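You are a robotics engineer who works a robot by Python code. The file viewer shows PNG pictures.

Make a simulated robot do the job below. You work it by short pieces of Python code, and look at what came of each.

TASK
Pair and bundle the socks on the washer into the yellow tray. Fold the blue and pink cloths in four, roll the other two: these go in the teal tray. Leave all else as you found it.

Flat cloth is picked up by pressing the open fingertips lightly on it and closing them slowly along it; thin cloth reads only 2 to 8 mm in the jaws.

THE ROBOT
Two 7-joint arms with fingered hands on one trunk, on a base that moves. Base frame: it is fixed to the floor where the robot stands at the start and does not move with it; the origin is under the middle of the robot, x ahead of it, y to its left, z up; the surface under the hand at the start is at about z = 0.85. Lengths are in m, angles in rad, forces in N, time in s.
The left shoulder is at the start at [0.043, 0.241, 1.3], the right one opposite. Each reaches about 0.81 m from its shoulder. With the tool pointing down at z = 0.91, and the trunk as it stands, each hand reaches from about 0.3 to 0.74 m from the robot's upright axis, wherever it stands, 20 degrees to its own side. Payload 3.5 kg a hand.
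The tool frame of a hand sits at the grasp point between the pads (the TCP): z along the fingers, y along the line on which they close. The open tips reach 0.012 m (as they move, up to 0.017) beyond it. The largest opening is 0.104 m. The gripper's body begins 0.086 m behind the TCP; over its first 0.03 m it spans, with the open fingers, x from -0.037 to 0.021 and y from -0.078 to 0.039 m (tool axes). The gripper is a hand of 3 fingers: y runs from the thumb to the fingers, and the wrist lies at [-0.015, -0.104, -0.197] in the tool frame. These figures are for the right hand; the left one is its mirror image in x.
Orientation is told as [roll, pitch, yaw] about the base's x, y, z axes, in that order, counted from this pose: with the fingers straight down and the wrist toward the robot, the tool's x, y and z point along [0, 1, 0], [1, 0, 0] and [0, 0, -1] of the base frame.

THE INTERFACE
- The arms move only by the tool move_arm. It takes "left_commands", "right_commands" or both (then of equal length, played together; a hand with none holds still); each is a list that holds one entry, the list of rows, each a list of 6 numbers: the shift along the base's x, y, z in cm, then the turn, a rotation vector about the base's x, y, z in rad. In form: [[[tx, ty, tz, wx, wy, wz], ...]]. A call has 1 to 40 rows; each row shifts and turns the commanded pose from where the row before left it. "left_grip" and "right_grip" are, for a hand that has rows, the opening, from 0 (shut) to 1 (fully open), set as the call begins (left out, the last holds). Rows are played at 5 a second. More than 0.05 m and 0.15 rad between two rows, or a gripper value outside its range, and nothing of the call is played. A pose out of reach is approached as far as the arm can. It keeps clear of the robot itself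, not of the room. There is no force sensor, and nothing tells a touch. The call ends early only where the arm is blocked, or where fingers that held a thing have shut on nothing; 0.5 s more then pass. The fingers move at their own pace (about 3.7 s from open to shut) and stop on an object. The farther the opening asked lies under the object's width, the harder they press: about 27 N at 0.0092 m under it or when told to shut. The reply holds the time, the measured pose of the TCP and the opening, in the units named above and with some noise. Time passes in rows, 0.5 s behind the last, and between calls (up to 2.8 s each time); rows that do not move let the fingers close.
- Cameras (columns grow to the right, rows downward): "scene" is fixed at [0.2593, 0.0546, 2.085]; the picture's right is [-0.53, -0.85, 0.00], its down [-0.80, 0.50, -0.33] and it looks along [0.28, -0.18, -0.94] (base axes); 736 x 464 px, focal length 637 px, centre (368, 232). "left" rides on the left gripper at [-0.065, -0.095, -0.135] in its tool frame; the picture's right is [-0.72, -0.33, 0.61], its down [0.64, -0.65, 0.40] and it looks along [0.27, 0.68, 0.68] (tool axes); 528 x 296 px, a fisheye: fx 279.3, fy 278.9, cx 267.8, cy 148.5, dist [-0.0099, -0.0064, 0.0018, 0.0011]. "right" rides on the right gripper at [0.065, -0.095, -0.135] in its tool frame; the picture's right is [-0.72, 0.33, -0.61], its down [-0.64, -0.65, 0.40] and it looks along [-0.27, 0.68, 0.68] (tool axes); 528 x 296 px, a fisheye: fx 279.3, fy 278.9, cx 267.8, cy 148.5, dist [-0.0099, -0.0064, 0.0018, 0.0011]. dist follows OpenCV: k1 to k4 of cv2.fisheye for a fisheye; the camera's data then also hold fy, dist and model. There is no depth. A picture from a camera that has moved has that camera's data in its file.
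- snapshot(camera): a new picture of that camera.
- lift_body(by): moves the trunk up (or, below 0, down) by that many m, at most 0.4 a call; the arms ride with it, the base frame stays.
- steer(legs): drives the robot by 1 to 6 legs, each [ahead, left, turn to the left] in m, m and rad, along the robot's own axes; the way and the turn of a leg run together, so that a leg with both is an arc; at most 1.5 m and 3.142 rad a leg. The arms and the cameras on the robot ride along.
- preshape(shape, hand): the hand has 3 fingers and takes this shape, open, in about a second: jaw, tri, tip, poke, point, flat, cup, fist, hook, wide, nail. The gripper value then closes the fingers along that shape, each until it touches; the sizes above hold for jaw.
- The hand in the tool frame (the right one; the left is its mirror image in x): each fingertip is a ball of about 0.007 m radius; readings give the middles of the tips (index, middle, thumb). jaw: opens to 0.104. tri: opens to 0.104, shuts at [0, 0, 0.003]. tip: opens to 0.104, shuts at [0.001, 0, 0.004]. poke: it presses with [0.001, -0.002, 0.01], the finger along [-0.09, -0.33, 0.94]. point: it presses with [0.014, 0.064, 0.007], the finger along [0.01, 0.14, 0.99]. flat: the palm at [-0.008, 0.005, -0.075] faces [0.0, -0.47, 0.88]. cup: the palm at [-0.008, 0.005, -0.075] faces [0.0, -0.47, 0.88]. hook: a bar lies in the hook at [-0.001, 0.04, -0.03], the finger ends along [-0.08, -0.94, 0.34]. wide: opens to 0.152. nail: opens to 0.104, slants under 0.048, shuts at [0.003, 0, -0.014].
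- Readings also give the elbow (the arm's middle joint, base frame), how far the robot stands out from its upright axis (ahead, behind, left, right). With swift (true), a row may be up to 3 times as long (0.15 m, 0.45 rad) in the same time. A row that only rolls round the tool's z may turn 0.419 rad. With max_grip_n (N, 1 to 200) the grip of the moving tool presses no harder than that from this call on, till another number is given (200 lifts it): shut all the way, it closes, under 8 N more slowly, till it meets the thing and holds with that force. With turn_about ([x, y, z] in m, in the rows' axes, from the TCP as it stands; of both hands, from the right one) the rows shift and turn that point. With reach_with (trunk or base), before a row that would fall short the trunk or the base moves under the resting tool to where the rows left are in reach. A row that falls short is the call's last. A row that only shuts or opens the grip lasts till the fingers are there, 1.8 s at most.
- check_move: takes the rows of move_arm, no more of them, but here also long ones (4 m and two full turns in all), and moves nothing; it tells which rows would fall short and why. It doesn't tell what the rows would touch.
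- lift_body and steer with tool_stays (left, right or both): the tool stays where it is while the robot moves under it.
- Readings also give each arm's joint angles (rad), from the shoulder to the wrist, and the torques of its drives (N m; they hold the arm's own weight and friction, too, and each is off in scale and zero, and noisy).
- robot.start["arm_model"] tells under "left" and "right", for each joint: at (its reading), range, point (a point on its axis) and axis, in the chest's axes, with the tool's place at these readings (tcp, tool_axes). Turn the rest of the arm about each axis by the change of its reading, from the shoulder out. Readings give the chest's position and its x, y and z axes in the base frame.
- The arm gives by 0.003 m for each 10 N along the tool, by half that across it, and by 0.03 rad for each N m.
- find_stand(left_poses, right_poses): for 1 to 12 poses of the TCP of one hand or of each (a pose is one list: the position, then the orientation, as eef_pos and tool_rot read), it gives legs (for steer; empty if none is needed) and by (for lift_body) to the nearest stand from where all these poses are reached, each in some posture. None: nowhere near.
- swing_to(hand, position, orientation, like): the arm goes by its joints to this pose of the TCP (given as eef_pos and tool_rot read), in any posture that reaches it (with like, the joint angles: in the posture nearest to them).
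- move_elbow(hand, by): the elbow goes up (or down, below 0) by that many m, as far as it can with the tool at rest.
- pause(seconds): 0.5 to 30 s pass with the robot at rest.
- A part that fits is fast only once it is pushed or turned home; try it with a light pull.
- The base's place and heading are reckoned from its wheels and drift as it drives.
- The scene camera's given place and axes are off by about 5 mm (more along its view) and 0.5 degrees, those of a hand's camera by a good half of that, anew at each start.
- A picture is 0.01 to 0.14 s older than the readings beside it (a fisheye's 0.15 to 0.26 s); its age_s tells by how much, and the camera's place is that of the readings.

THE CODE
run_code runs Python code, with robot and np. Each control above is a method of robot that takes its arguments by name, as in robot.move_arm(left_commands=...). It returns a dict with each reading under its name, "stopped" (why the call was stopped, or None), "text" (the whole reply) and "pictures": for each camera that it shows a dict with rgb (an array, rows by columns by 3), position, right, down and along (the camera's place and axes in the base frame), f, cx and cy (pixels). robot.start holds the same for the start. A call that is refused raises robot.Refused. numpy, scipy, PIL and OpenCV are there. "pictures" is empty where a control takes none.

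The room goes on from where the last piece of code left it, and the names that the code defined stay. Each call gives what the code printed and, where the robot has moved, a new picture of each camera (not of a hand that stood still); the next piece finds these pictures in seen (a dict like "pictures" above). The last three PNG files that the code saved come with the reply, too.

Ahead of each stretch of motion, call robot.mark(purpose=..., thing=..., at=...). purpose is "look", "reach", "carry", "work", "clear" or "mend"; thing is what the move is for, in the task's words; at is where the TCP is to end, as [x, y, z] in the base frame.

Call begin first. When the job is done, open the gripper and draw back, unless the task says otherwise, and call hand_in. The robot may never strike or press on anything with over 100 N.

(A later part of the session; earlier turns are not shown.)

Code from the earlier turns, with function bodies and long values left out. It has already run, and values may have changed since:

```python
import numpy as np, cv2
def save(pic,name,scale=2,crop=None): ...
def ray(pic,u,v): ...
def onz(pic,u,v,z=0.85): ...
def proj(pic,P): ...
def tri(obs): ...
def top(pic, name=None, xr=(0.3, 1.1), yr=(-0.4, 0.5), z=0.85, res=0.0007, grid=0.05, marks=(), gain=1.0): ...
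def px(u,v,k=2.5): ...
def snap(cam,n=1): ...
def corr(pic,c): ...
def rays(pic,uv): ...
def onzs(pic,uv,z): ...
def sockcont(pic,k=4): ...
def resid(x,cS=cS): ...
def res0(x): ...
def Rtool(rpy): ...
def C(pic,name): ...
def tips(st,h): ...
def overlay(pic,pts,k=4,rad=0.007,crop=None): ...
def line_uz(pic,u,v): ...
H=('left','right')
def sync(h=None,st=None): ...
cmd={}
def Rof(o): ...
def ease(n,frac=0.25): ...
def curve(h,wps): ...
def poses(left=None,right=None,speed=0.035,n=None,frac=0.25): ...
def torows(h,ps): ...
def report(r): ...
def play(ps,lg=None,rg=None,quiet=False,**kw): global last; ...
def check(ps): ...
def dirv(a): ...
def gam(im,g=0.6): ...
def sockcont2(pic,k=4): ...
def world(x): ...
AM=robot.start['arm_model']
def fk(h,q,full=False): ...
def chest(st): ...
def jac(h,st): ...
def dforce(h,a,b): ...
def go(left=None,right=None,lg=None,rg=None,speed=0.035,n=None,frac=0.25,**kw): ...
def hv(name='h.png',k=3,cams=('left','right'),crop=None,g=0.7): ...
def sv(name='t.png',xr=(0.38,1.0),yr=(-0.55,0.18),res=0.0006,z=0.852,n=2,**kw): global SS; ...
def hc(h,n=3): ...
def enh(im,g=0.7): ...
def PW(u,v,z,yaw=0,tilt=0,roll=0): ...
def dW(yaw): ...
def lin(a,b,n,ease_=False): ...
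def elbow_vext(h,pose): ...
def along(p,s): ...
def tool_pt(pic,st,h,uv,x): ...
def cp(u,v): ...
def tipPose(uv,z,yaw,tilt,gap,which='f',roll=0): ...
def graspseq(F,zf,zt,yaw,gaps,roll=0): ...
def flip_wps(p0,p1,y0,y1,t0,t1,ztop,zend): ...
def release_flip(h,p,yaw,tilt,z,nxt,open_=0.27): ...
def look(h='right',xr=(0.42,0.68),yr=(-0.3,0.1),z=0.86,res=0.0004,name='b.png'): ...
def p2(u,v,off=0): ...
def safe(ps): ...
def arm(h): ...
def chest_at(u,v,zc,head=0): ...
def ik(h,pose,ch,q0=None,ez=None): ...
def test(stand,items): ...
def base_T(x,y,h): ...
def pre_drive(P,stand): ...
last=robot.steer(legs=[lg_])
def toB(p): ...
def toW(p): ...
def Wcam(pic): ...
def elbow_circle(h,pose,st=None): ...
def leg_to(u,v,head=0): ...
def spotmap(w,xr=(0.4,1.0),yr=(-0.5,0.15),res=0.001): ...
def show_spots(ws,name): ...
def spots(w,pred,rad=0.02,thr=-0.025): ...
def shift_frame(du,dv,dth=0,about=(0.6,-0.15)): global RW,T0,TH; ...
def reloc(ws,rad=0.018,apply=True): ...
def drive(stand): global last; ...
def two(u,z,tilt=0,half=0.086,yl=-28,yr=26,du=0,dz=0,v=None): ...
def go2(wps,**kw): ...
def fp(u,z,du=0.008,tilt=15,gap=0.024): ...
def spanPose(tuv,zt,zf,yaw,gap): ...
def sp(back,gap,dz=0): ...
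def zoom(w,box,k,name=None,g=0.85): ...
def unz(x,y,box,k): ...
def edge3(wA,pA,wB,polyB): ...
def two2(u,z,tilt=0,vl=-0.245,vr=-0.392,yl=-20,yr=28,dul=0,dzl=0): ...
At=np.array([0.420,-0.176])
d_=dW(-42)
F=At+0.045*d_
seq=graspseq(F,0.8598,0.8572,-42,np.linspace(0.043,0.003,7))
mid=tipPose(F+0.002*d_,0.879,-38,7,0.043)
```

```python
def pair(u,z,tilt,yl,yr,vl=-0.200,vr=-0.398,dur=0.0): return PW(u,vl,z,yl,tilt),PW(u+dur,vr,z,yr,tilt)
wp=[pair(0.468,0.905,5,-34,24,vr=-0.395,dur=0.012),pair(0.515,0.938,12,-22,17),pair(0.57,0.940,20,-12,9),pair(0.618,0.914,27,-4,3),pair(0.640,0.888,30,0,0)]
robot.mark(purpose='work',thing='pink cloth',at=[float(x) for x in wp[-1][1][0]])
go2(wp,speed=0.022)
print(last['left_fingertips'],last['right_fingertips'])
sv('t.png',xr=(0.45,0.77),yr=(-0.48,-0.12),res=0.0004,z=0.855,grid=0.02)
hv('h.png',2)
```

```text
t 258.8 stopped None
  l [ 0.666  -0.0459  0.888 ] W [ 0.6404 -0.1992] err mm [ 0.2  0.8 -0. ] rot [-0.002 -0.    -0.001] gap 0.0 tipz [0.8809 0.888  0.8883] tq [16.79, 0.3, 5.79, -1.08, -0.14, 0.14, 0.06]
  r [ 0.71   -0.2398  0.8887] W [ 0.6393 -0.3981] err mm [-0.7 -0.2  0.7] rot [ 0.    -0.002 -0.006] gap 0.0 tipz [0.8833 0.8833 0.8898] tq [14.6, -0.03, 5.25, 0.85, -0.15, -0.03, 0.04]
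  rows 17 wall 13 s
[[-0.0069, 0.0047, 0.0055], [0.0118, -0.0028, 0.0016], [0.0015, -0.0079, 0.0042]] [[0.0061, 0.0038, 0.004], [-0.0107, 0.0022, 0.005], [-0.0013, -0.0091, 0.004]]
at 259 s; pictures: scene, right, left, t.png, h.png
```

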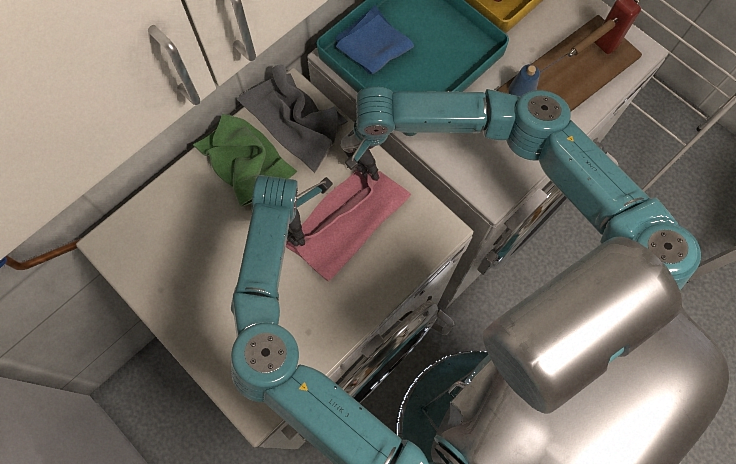

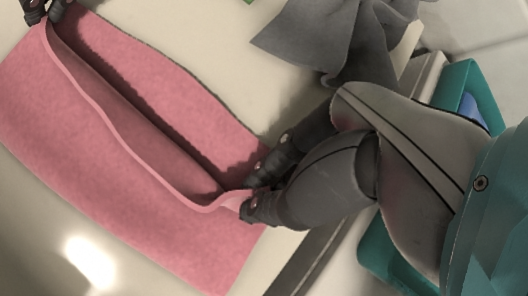

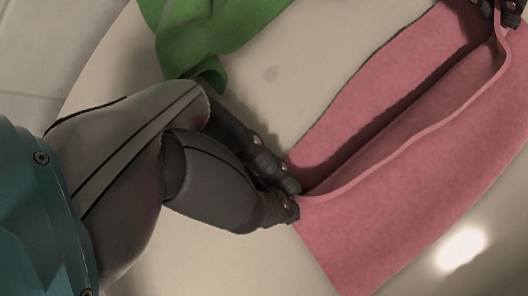

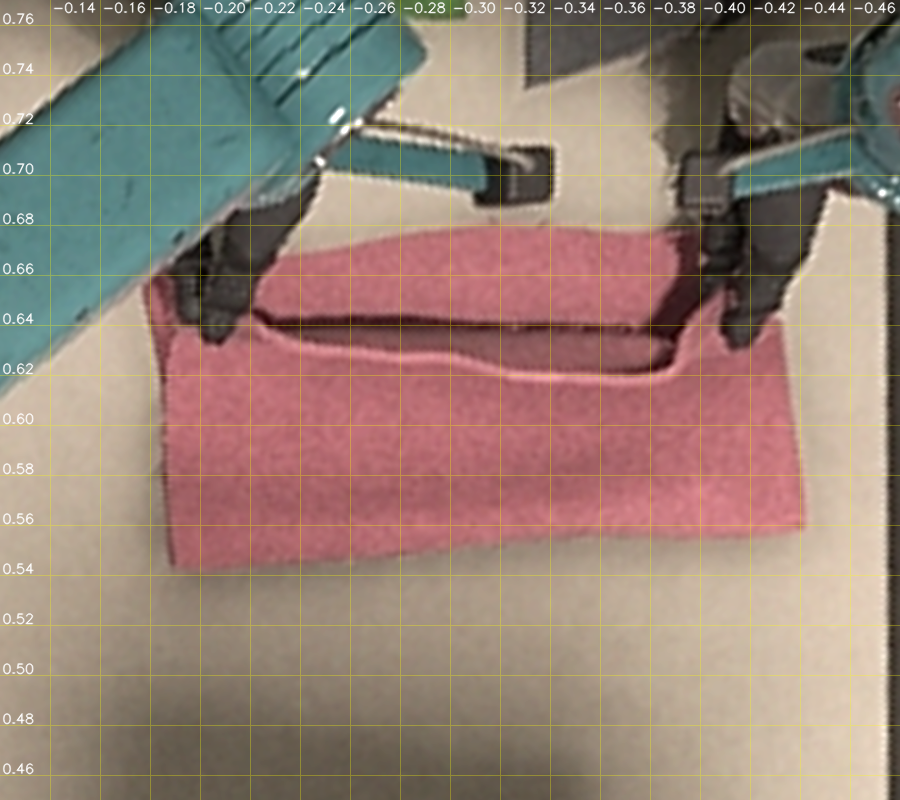

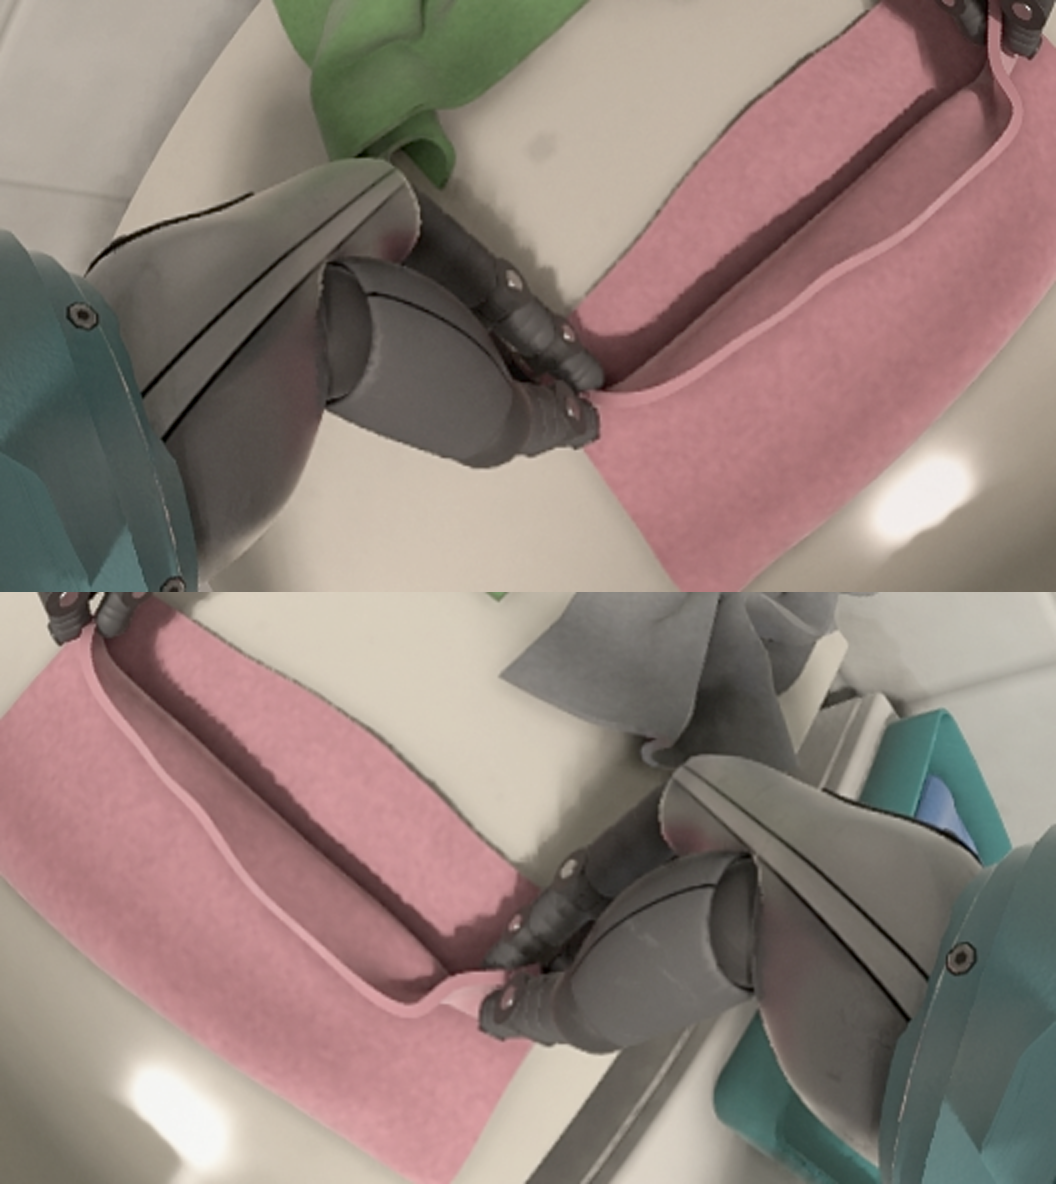

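```python
pl_=PW(0.643,-0.203,0.876,4,36); pr_=PW(0.650,-0.402,0.876,-4,36)
robot.mark(purpose='work',thing='pink cloth',at=[float(x) for x in pr_[0]])
ps={'left':lin(cmd['left'],pl_,3,True),'right':lin(cmd['right'],pr_,3,True)}
print(check(ps))
ps2={}
for h,(u_,v_,yw) in dict(left=(0.643,-0.203,4),right=(0.650,-0.402,-4)).items():
    th0=toW(PW(u_,v_,0.876,yw,36)[0]+PW(u_,v_,0.876,yw,36)[1]@np.array([0,-0.009,0.0035]))
    print(th0)
    seq=[tipPose(th0[:2]+dW(yw)*s_,z_,yw,t_,g_,'t') for s_,z_,t_,g_ in [(0.001,0.877,30,0.008),(0.003,0.875,22,0.014),(0.008,0.872,14,0.02),(0.014,0.870,7,0.024),(0.021,0.869,2,0.024),(0.026,0.872,0,0.024)]]
    ps2[h]=seq
    print([toW(P_[0]+P_[1]@np.array([0,g_/2+0.007,0.0035])).round(3) for P_,g_ in zip(seq,[.008,.014,.02,.024,.024,.024])])
```

```text
every row is in reach
left fingertips at the last pose, as now bent (base frame): [[0.673, -0.054, 0.87], [0.663, -0.039, 0.877], [0.661, -0.049, 0.878]]
right fingertips at the last pose, as now bent (base frame): [[0.72, -0.235, 0.871], [0.721, -0.253, 0.872], [0.711, -0.244, 0.879]]
[ 0.6337 -0.2037  0.8785]
[array([ 0.654, -0.202,  0.866]), array([ 0.663, -0.202,  0.865]), array([ 0.675, -0.201,  0.864]), array([ 0.685, -0.2  ,  0.865]), array([ 0.693, -0.2  ,  0.868]), array([ 0.698, -0.199,  0.872])]
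[ 0.6407 -0.4013  0.8785]
[array([ 0.661, -0.403,  0.866]), array([ 0.67 , -0.403,  0.865]), array([ 0.682, -0.404,  0.864]), array([ 0.692, -0.405,  0.865]), array([ 0.7  , -0.405,  0.868]), array([ 0.705, -0.406,  0.872])]
at 259 s; pictures: scene
```

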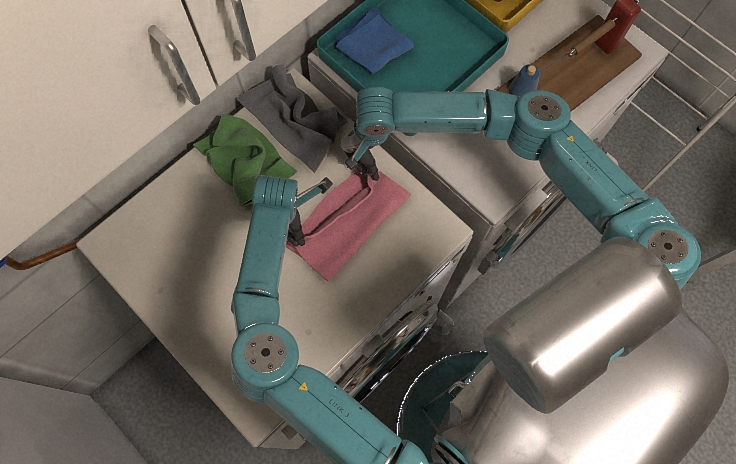

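```python
play(safe(ps),quiet=True)
robot.mark(purpose='clear',thing='pink cloth',at=[float(x) for x in ps2['right'][-1][0]])
play(safe({h:ps2[h][:5] for h in H}),lg=0.23,rg=0.23)
sv('t.png',xr=(0.45,0.77),yr=(-0.48,-0.12),res=0.0004,z=0.855,grid=0.02)
hv('h.png',2)
```

```text
t 261.7 stopped None
  l [ 0.699  -0.0396  0.8733] W [ 0.674  -0.2006] err mm [0.2 0.3 1.5] rot [-0.005 -0.001 -0.003] gap 0.0249 tipz [0.8687 0.8687 0.8708] tq [14.62, 0.27, 6.22, -1.56, -0.42, 0.09, -0.01]
  r [ 0.7503 -0.236   0.873 ] W [ 0.6794 -0.4035] err mm [-1.4  0.3  1.2] rot [-0.002 -0.     0.   ] gap 0.026 tipz [0.8692 0.8697 0.8713] tq [14.27, -0.11, 5.82, 0.68, -0.46, 0.04, 0.01]
  rows 5 wall 5 s
at 262 s; pictures: scene, right, left, t.png, h.png
```

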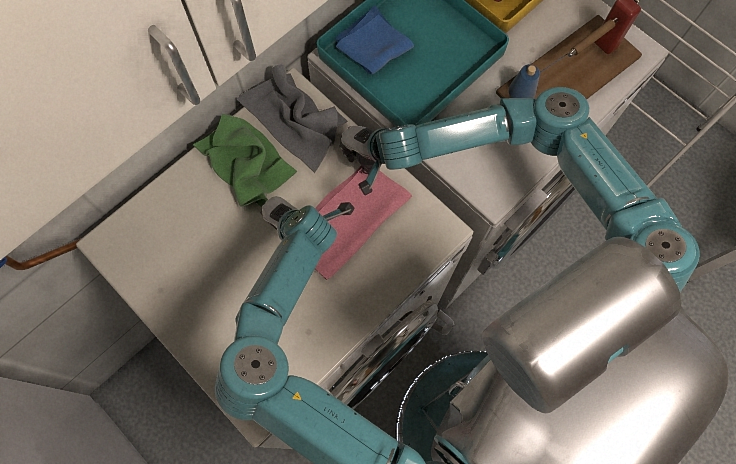

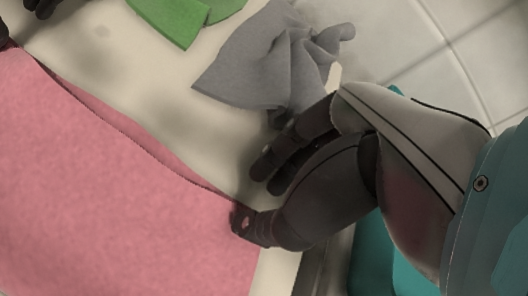

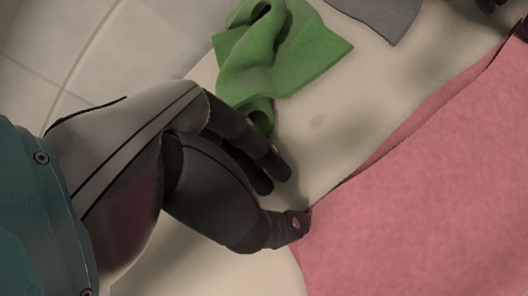

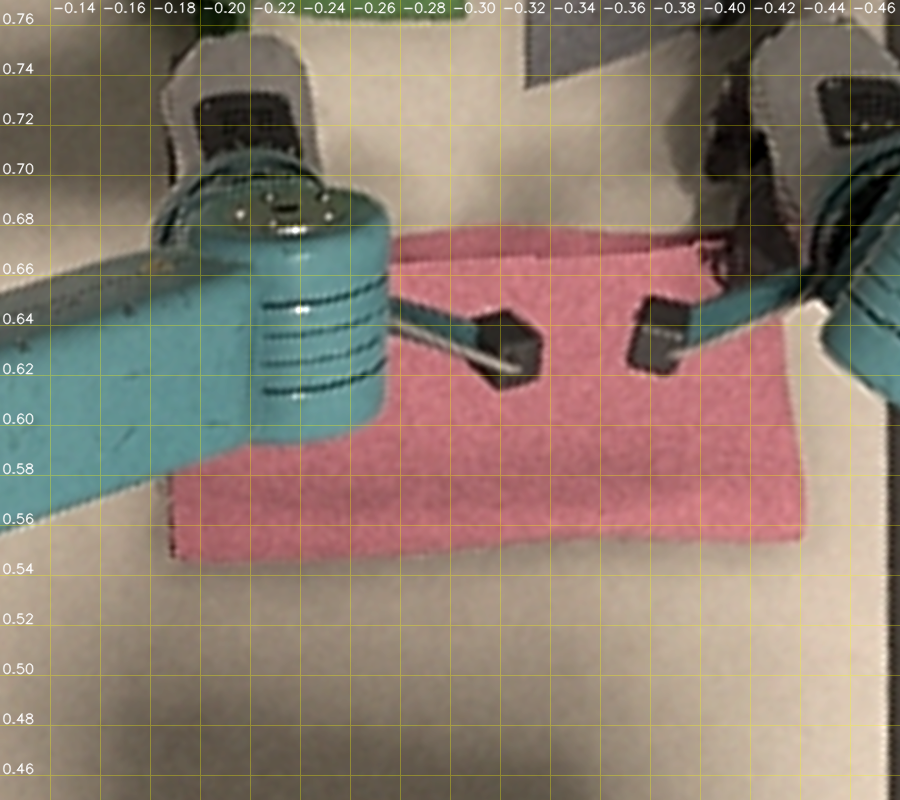

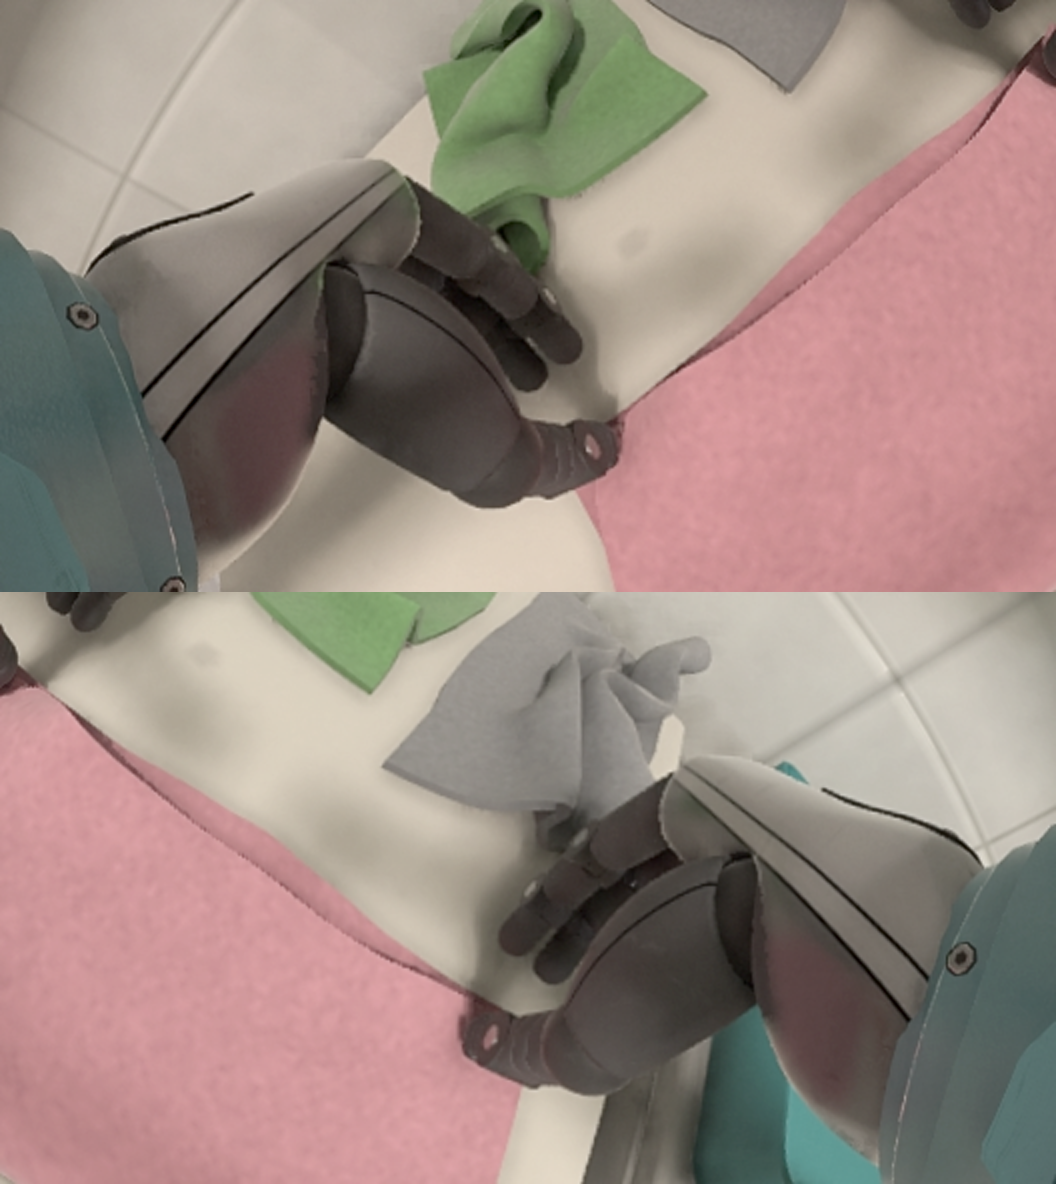

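```python
E=np.array([0.613,-0.433]); d_=dW(93)
seq=graspseq(E+0.043*d_,0.8635,0.8572,93,np.linspace(0.043,0.004,7))
pre=(seq[0][0]+[0,0,0.04],seq[0][1])
Rr_=[PW(0.68,-0.404,0.905,5,0),PW(0.65,-0.415,0.93,50,-3),pre]
W_=[PW(0.675,-0.198,0.905,0,2),PW(0.64,-0.11,0.96,-15,0),PW(0.59,-0.05,0.975,-25,0)]
robot.mark(purpose='reach',thing='pink cloth',at=[float(x) for x in pre[0]])
go(W_,Rr_,rg=0.415,lg=0.415)
sv('t.png',xr=(0.45,0.77),yr=(-0.48,-0.12),res=0.0004,z=0.857,grid=0.02)
Rw=look('right',xr=(0.52,0.72),yr=(-0.48,-0.28),z=0.857,res=0.0003)
hv('h.png',2)
```

```text
t 265.8 stopped None
  l [0.5831 0.0893 0.9756] W [ 0.5903 -0.0488] err mm [0.  1.3 0.6] rot [-0.002  0.     0.004] gap 0.0431 tipz [0.9718 0.9714 0.9726] tq [10.73, -1.41, 6.6, -0.99, -0.25, 0.42, 0.03]
  r [ 0.6871 -0.2663  0.9049] W [ 0.611  -0.4187] err mm [-1.3 -0.2  1.1] rot [-0.001  0.002  0.001] gap 0.0431 tipz [0.9046 0.9043 0.8987] tq [13.86, 0.92, 5.87, 0.79, 0.59, 0.14, 0.07]
  rows 18 wall 6 s
at 266 s; pictures: scene, right, left, t.png, b.png, h.png
```

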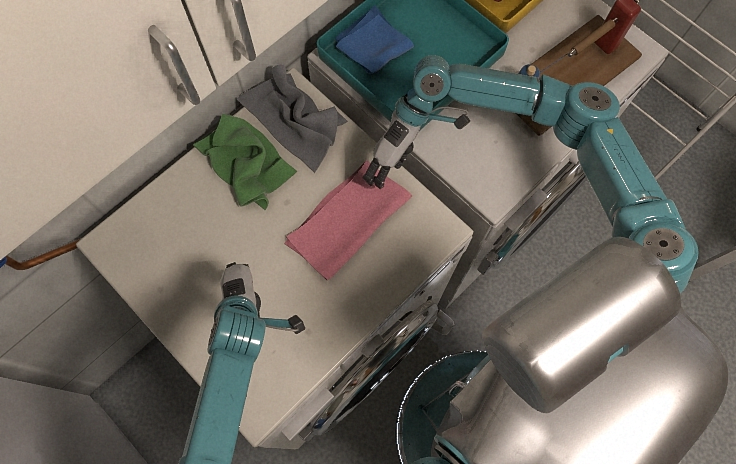

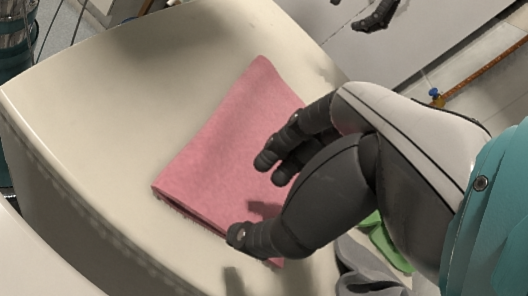

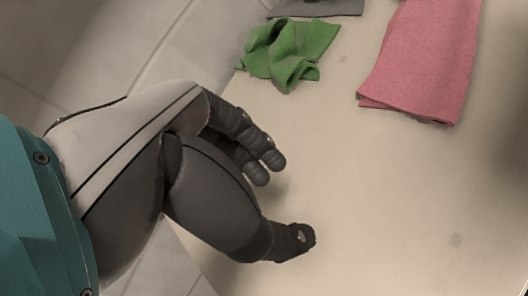

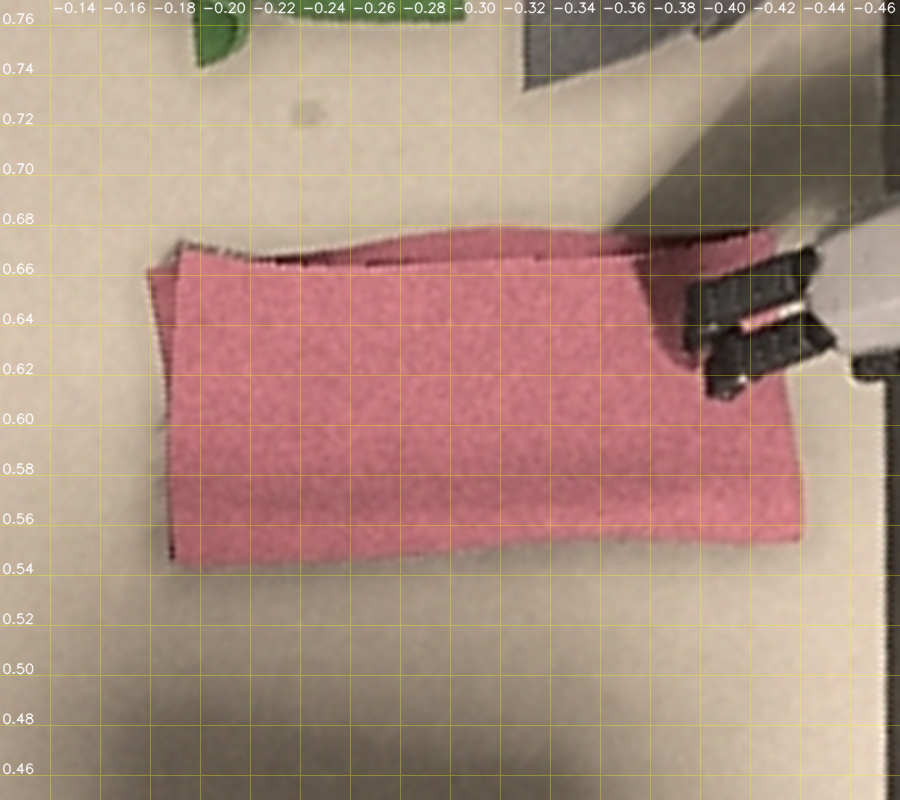

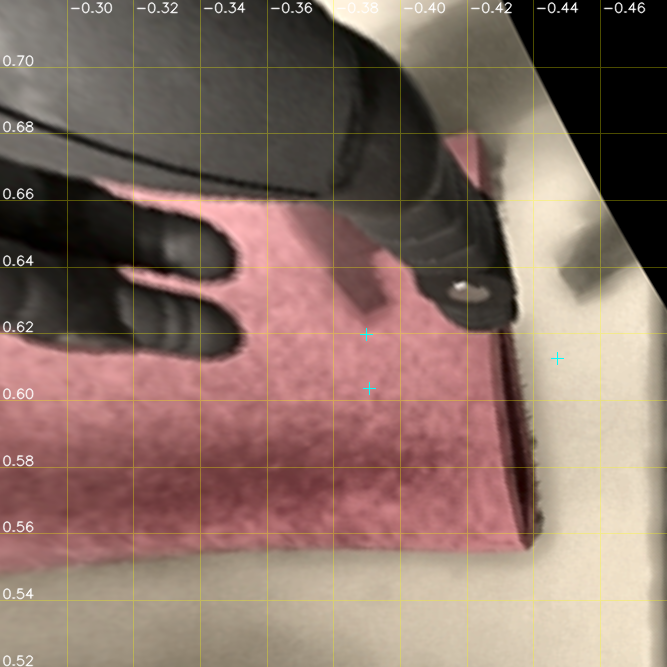

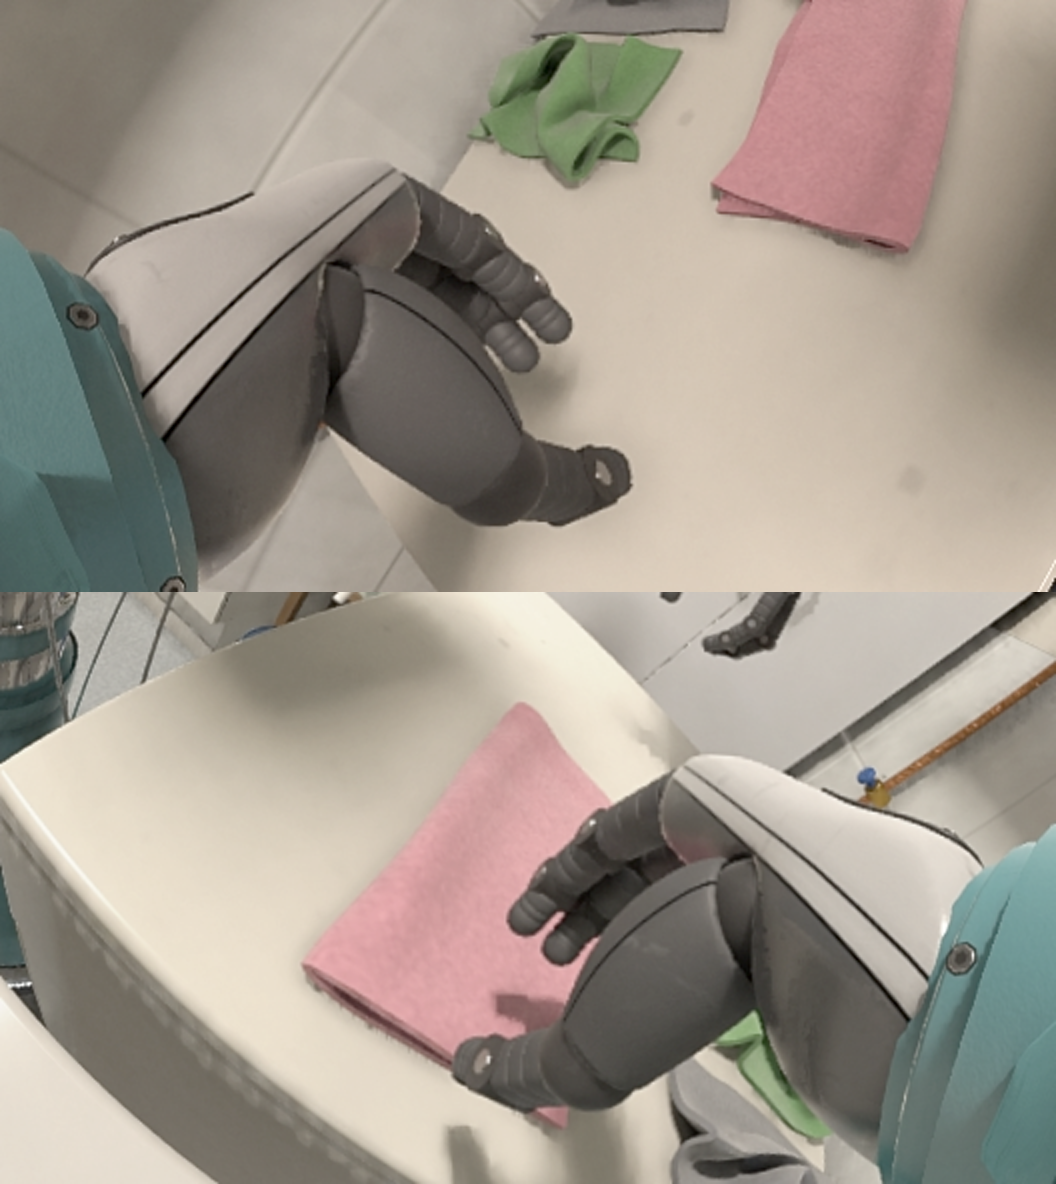

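```python
E=np.array([0.615,-0.433]); d_=dW(94)
seq=graspseq(E+0.043*d_,0.8630,0.8570,94,np.linspace(0.043,0.005,7))
robot.mark(purpose='reach',thing='pink cloth',at=[float(x) for x in seq[-1][0]])
play(safe({'right':lin(cmd['right'],seq[0],4,True)}),quiet=True)
play(safe({'right':seq[1:]+[seq[-1]]*2}),rg=0,max_grip_n=14)
print(last['right_fingertips'])
hv('h.png',2)
```

```text
t 269.1 stopped None
  l [0.5828 0.0893 0.9758] W [ 0.59   -0.0487] err mm [-0.3  1.3  0.8] rot [-0.002  0.     0.004] gap 0.0431 tipz [0.972  0.9716 0.9728] tq [10.45, -1.65, 6.93, -1.23, -0.26, 0.45, 0.06]
  r [ 0.6834 -0.2473  0.8668] W [ 0.6117 -0.3993] err mm [-1.2  0.6  3.5] rot [-0. -0. -0.] gap 0.0 tipz [0.8638 0.8617 0.8593] tq [10.94, 2.34, 3.88, 1.08, -0.1, -0.09, -0.02]
  rows 8 wall 8 s
[[0.0057, 0.0061, 0.0052], [-0.0122, 0.0048, 0.007], [0.0004, -0.0122, 0.0038]]
at 269 s; pictures: scene, right, h.png
```

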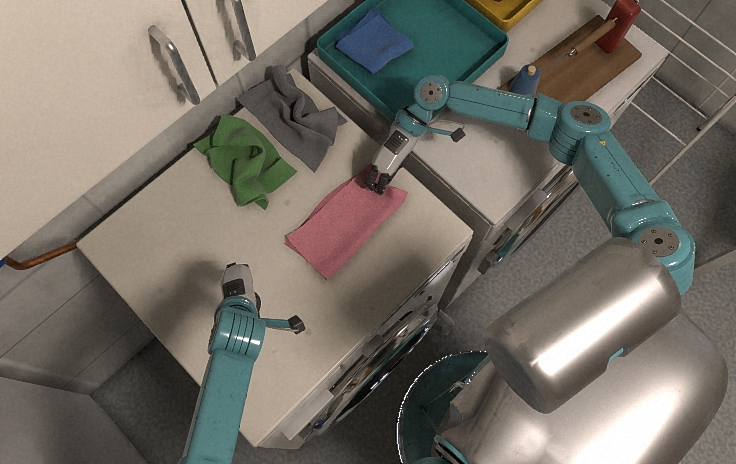

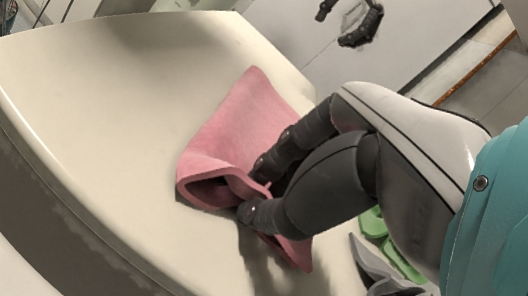

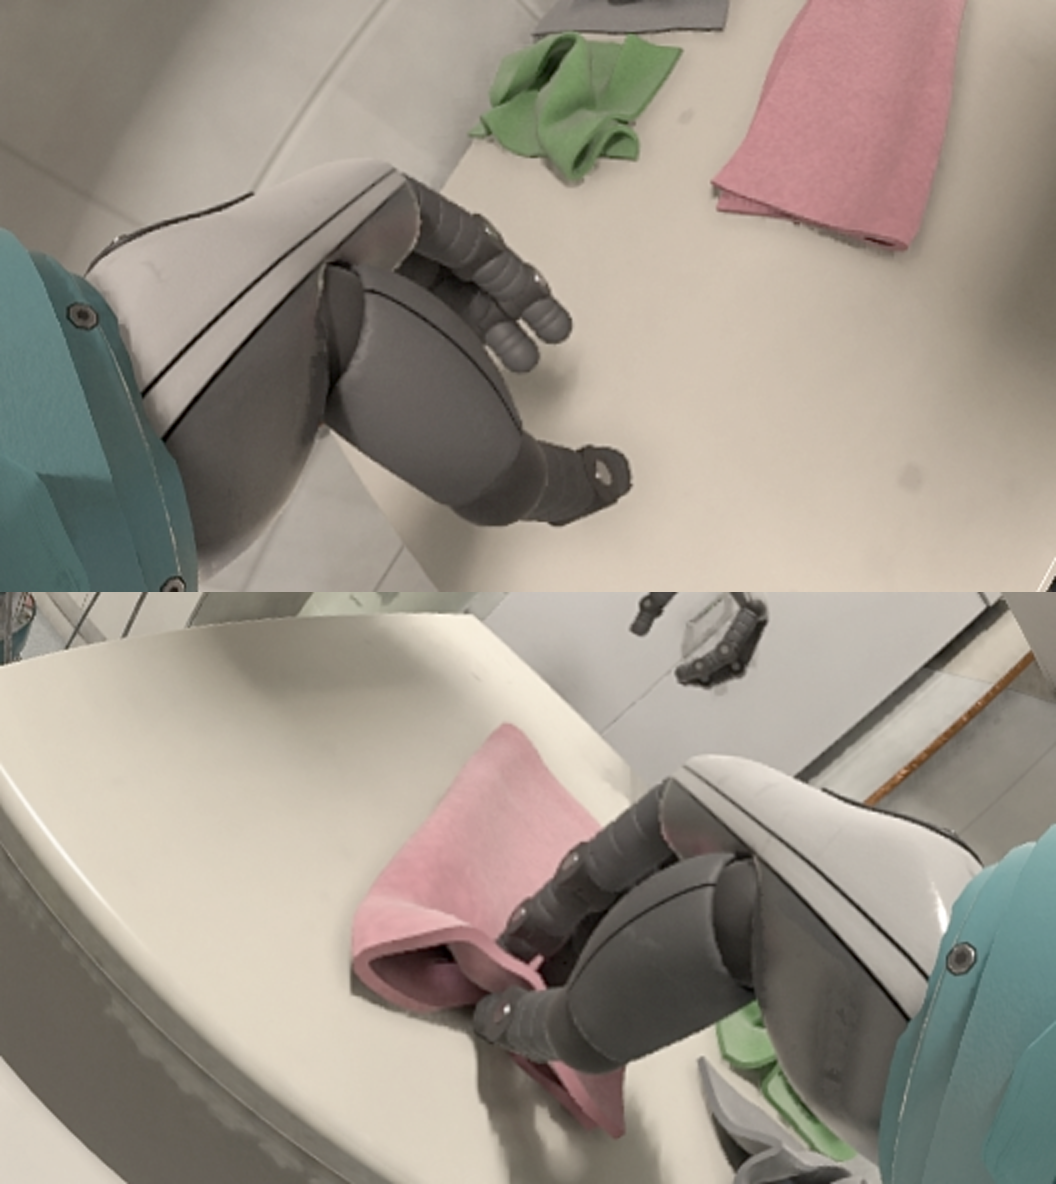

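```python
Rr_=[PW(0.611,-0.388,0.902,94,-6),PW(0.609,-0.35,0.935,94,5),PW(0.607,-0.305,0.942,93,14)]
robot.mark(purpose='work',thing='pink cloth',at=[float(x) for x in Rr_[-1][0]])
go(None,Rr_,speed=0.022)
print(last['right_fingertips'])
sv('t.png',xr=(0.45,0.77),yr=(-0.48,-0.12),res=0.0004,z=0.857,grid=0.02)
hv('h.png',2)
for tl in (25,30,36): print(tl,check(poses(None,[PW(0.604,-0.25,0.92,93,20),PW(0.601,-0.205,0.887,93,tl)]))[:160])
```

```text
t 271.8 stopped None
  l [0.5832 0.089  0.9757] W [ 0.5903 -0.0491] err mm [0.1 1.  0.7] rot [-0.002  0.     0.004] gap 0.0431 tipz [0.9719 0.9715 0.9727] tq [10.38, -1.35, 6.78, -0.97, -0.26, 0.46, 0.04]
  r [ 0.6565 -0.1569  0.9435] W [ 0.606  -0.3052] err mm [-1.  -0.4  1.5] rot [ 0.001  0.    -0.002] gap 0.0 tipz [0.9397 0.9381 0.9425] tq [14.73, -0.63, 5.92, 0.01, 0.35, 0.07, -0.03]
  rows 10 wall 9 s
[[0.0028, 0.0028, 0.0032], [-0.0112, 0.0016, 0.0052], [-0.0039, -0.0116, 0.0039]]
25 every row is in reach
right fingertips at the last pose, as now bent (base frame): [[0.626, -0.061, 0.883], [0.638, -0.058, 0.882], [0.635, -0.071, 0.889]]
30 every row is in reach
right fingertips at the last pose, as now bent (base frame): [[0.626, -0.061, 0.883], [0.639, -0.058, 0.883], [0.635, -0.071, 0.89]]
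36 right hand would fall short: row 5 (row 5: joint 2 at its end (1 is at the shoulder); short by 0.005 m and 0.017 rad; the last pose is in reach with the trunk m
at 273 s; pictures: scene, right, t.png, h.png
```

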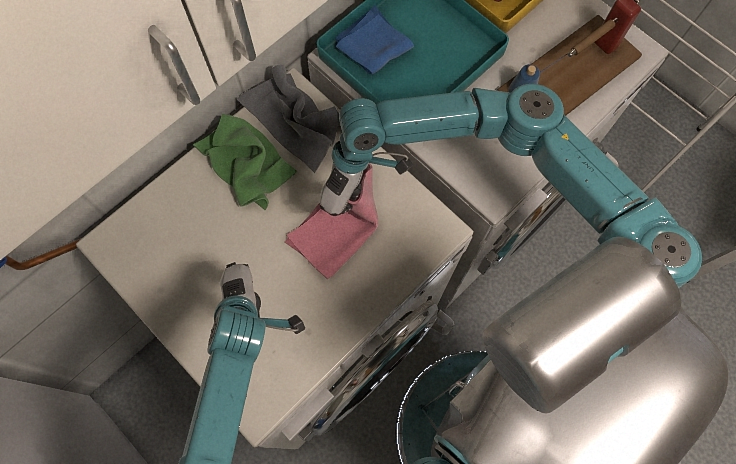

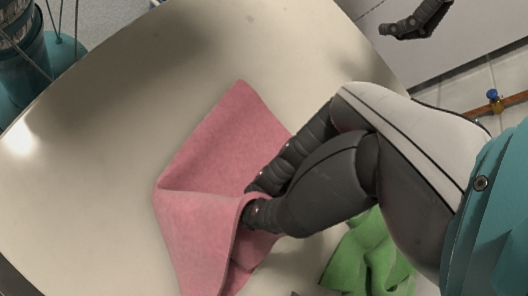

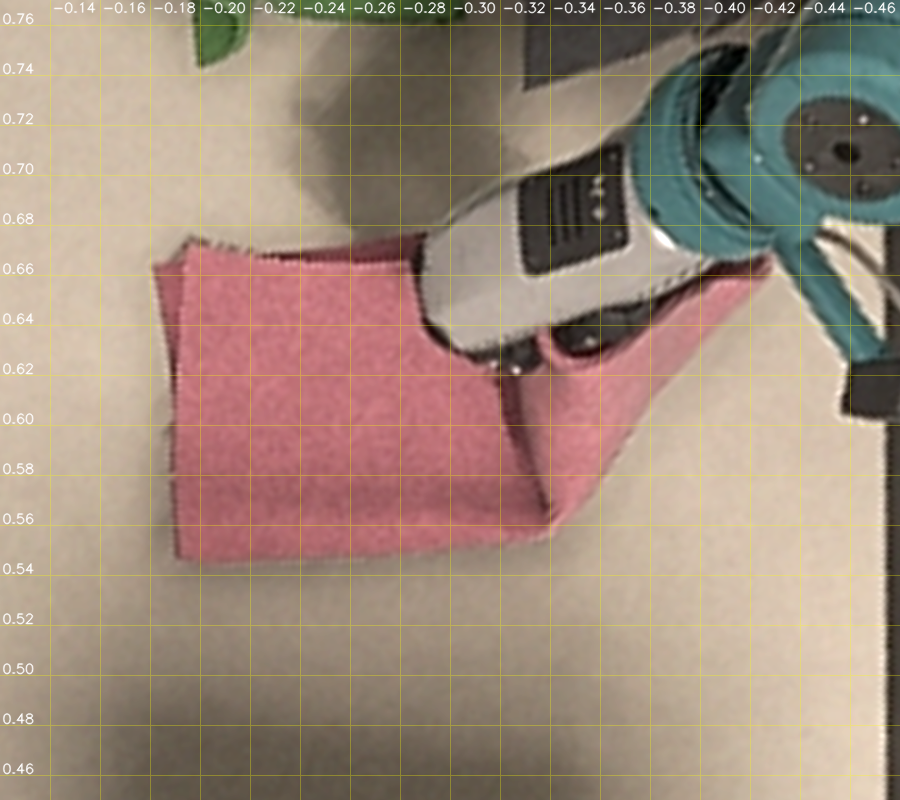

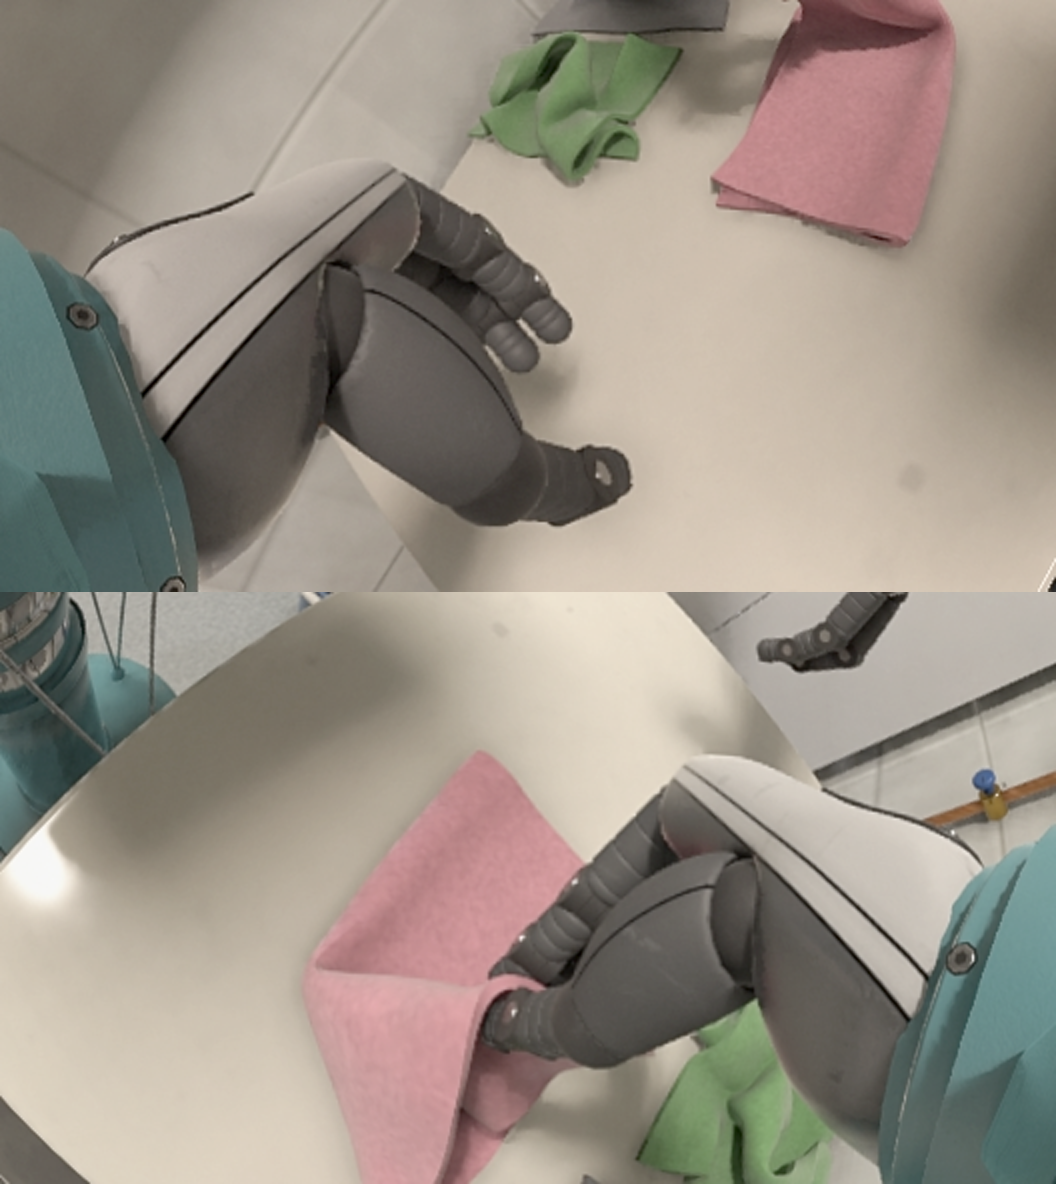

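```python
Rr_=[PW(0.609,-0.35,0.932,94,5),PW(0.612,-0.392,0.902,94,-6),PW(0.614,-0.412,0.874,94,-12)]
robot.mark(purpose='mend',thing='pink cloth',at=[float(x) for x in Rr_[-1][0]])
go(None,Rr_,speed=0.022)
sv('t.png',xr=(0.45,0.77),yr=(-0.48,-0.12),res=0.0004,z=0.857,grid=0.02)
hv('h.png',3,cams=('right',))
```

```text
t 274.7 stopped None
  l [0.5832 0.0893 0.9755] W [ 0.5904 -0.0488] err mm [0.1 1.3 0.5] rot [-0.002  0.     0.004] gap 0.0431 tipz [0.9717 0.9713 0.9725] tq [10.38, -2.12, 6.75, -1.14, -0.2, 0.44, 0.05]
  r [ 0.6879 -0.2594  0.8749] W [ 0.6133 -0.4121] err mm [-0.6 -0.3  0.9] rot [-0. -0. -0.] gap 0.0 tipz [0.8723 0.8687 0.8687] tq [13.24, 1.2, 5.4, 1.18, 0.55, 0.08, 0.08]
  rows 8 wall 6 s
at 275 s; pictures: scene, right, t.png, h.png
```

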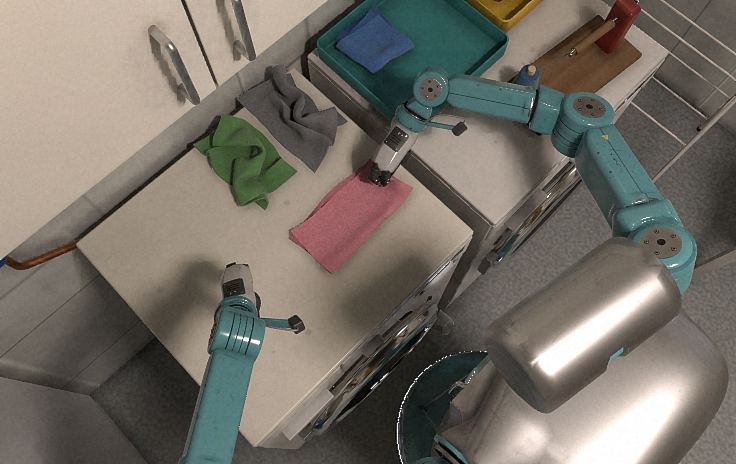

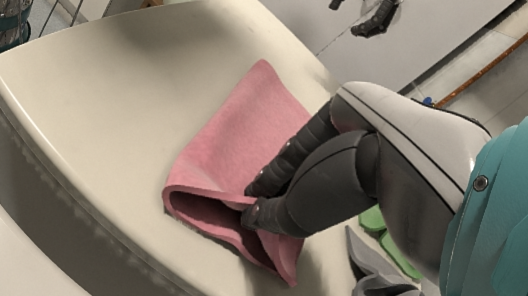

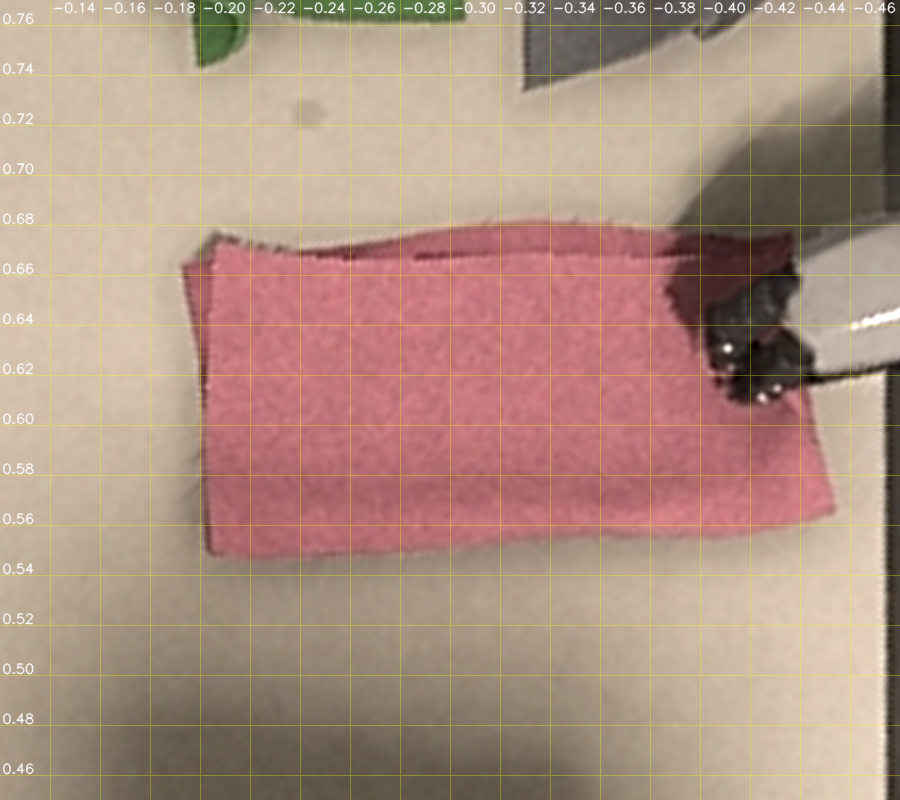

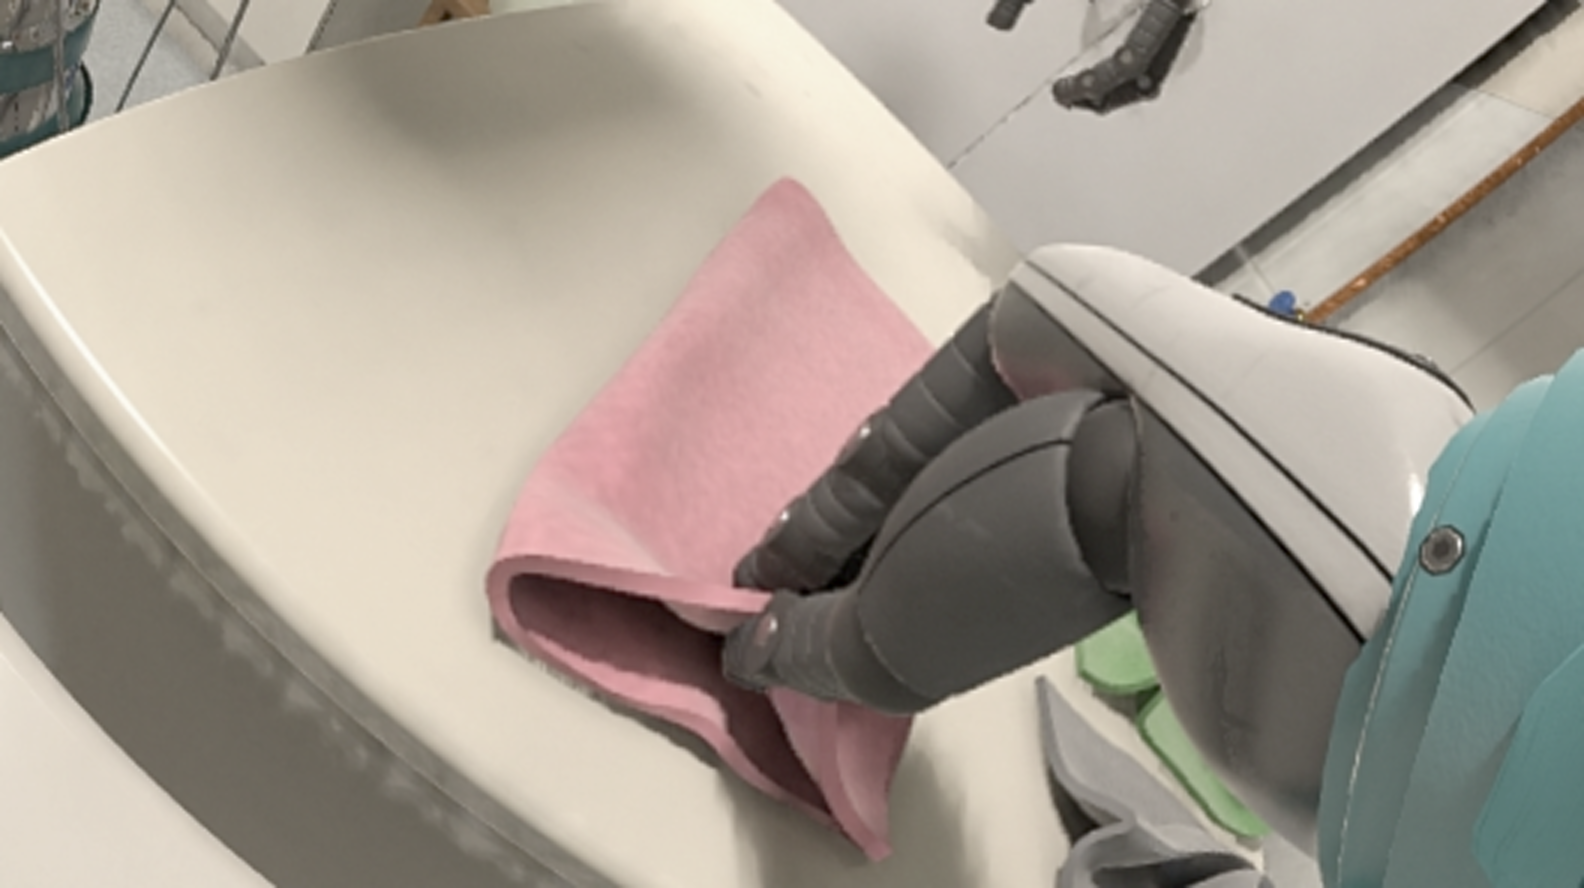

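```python
gs=np.linspace(0.007,0.055,9)
ps=[graspseq((0.6125,np.interp(i,[0,8],[-0.403,-0.395])),np.interp(i,[0,8],[0.871,0.866]),np.interp(i,[0,6,8],[0.870,0.871,0.865]),94,[g_])[0] for i,g_ in enumerate(gs)]
ps+=[graspseq((0.6125,-0.395),0.864,0.860,94,[0.055])[0]]
robot.mark(purpose='mend',thing='pink cloth',at=[float(x) for x in ps[-1][0]])
play(safe({'right':ps}),rg=0.53)
print(toW(tips(last,'right')))
Rw=look('right',xr=(0.52,0.72),yr=(-0.49,-0.29),z=0.854,res=0.0003)
hv('h.png',3,cams=('right',))
```

```text
Traceback (most recent call last):
  File "code106", line 5, in <module>
    play(safe({'right':ps}),rg=0.53)
    ~~~~^^^^^^^^^^^^^^^^^^^^^^^^^^^^
  File "code7", line 61, in play
    t=time.time(); r=robot.move_arm(**a); last=r; LOG.append(r)
                     ~~~~~~~~~~~~~~^^^^^
Refused: row 1 steps farther than a row can; nothing moved
at 275 s; pictures: scene
```

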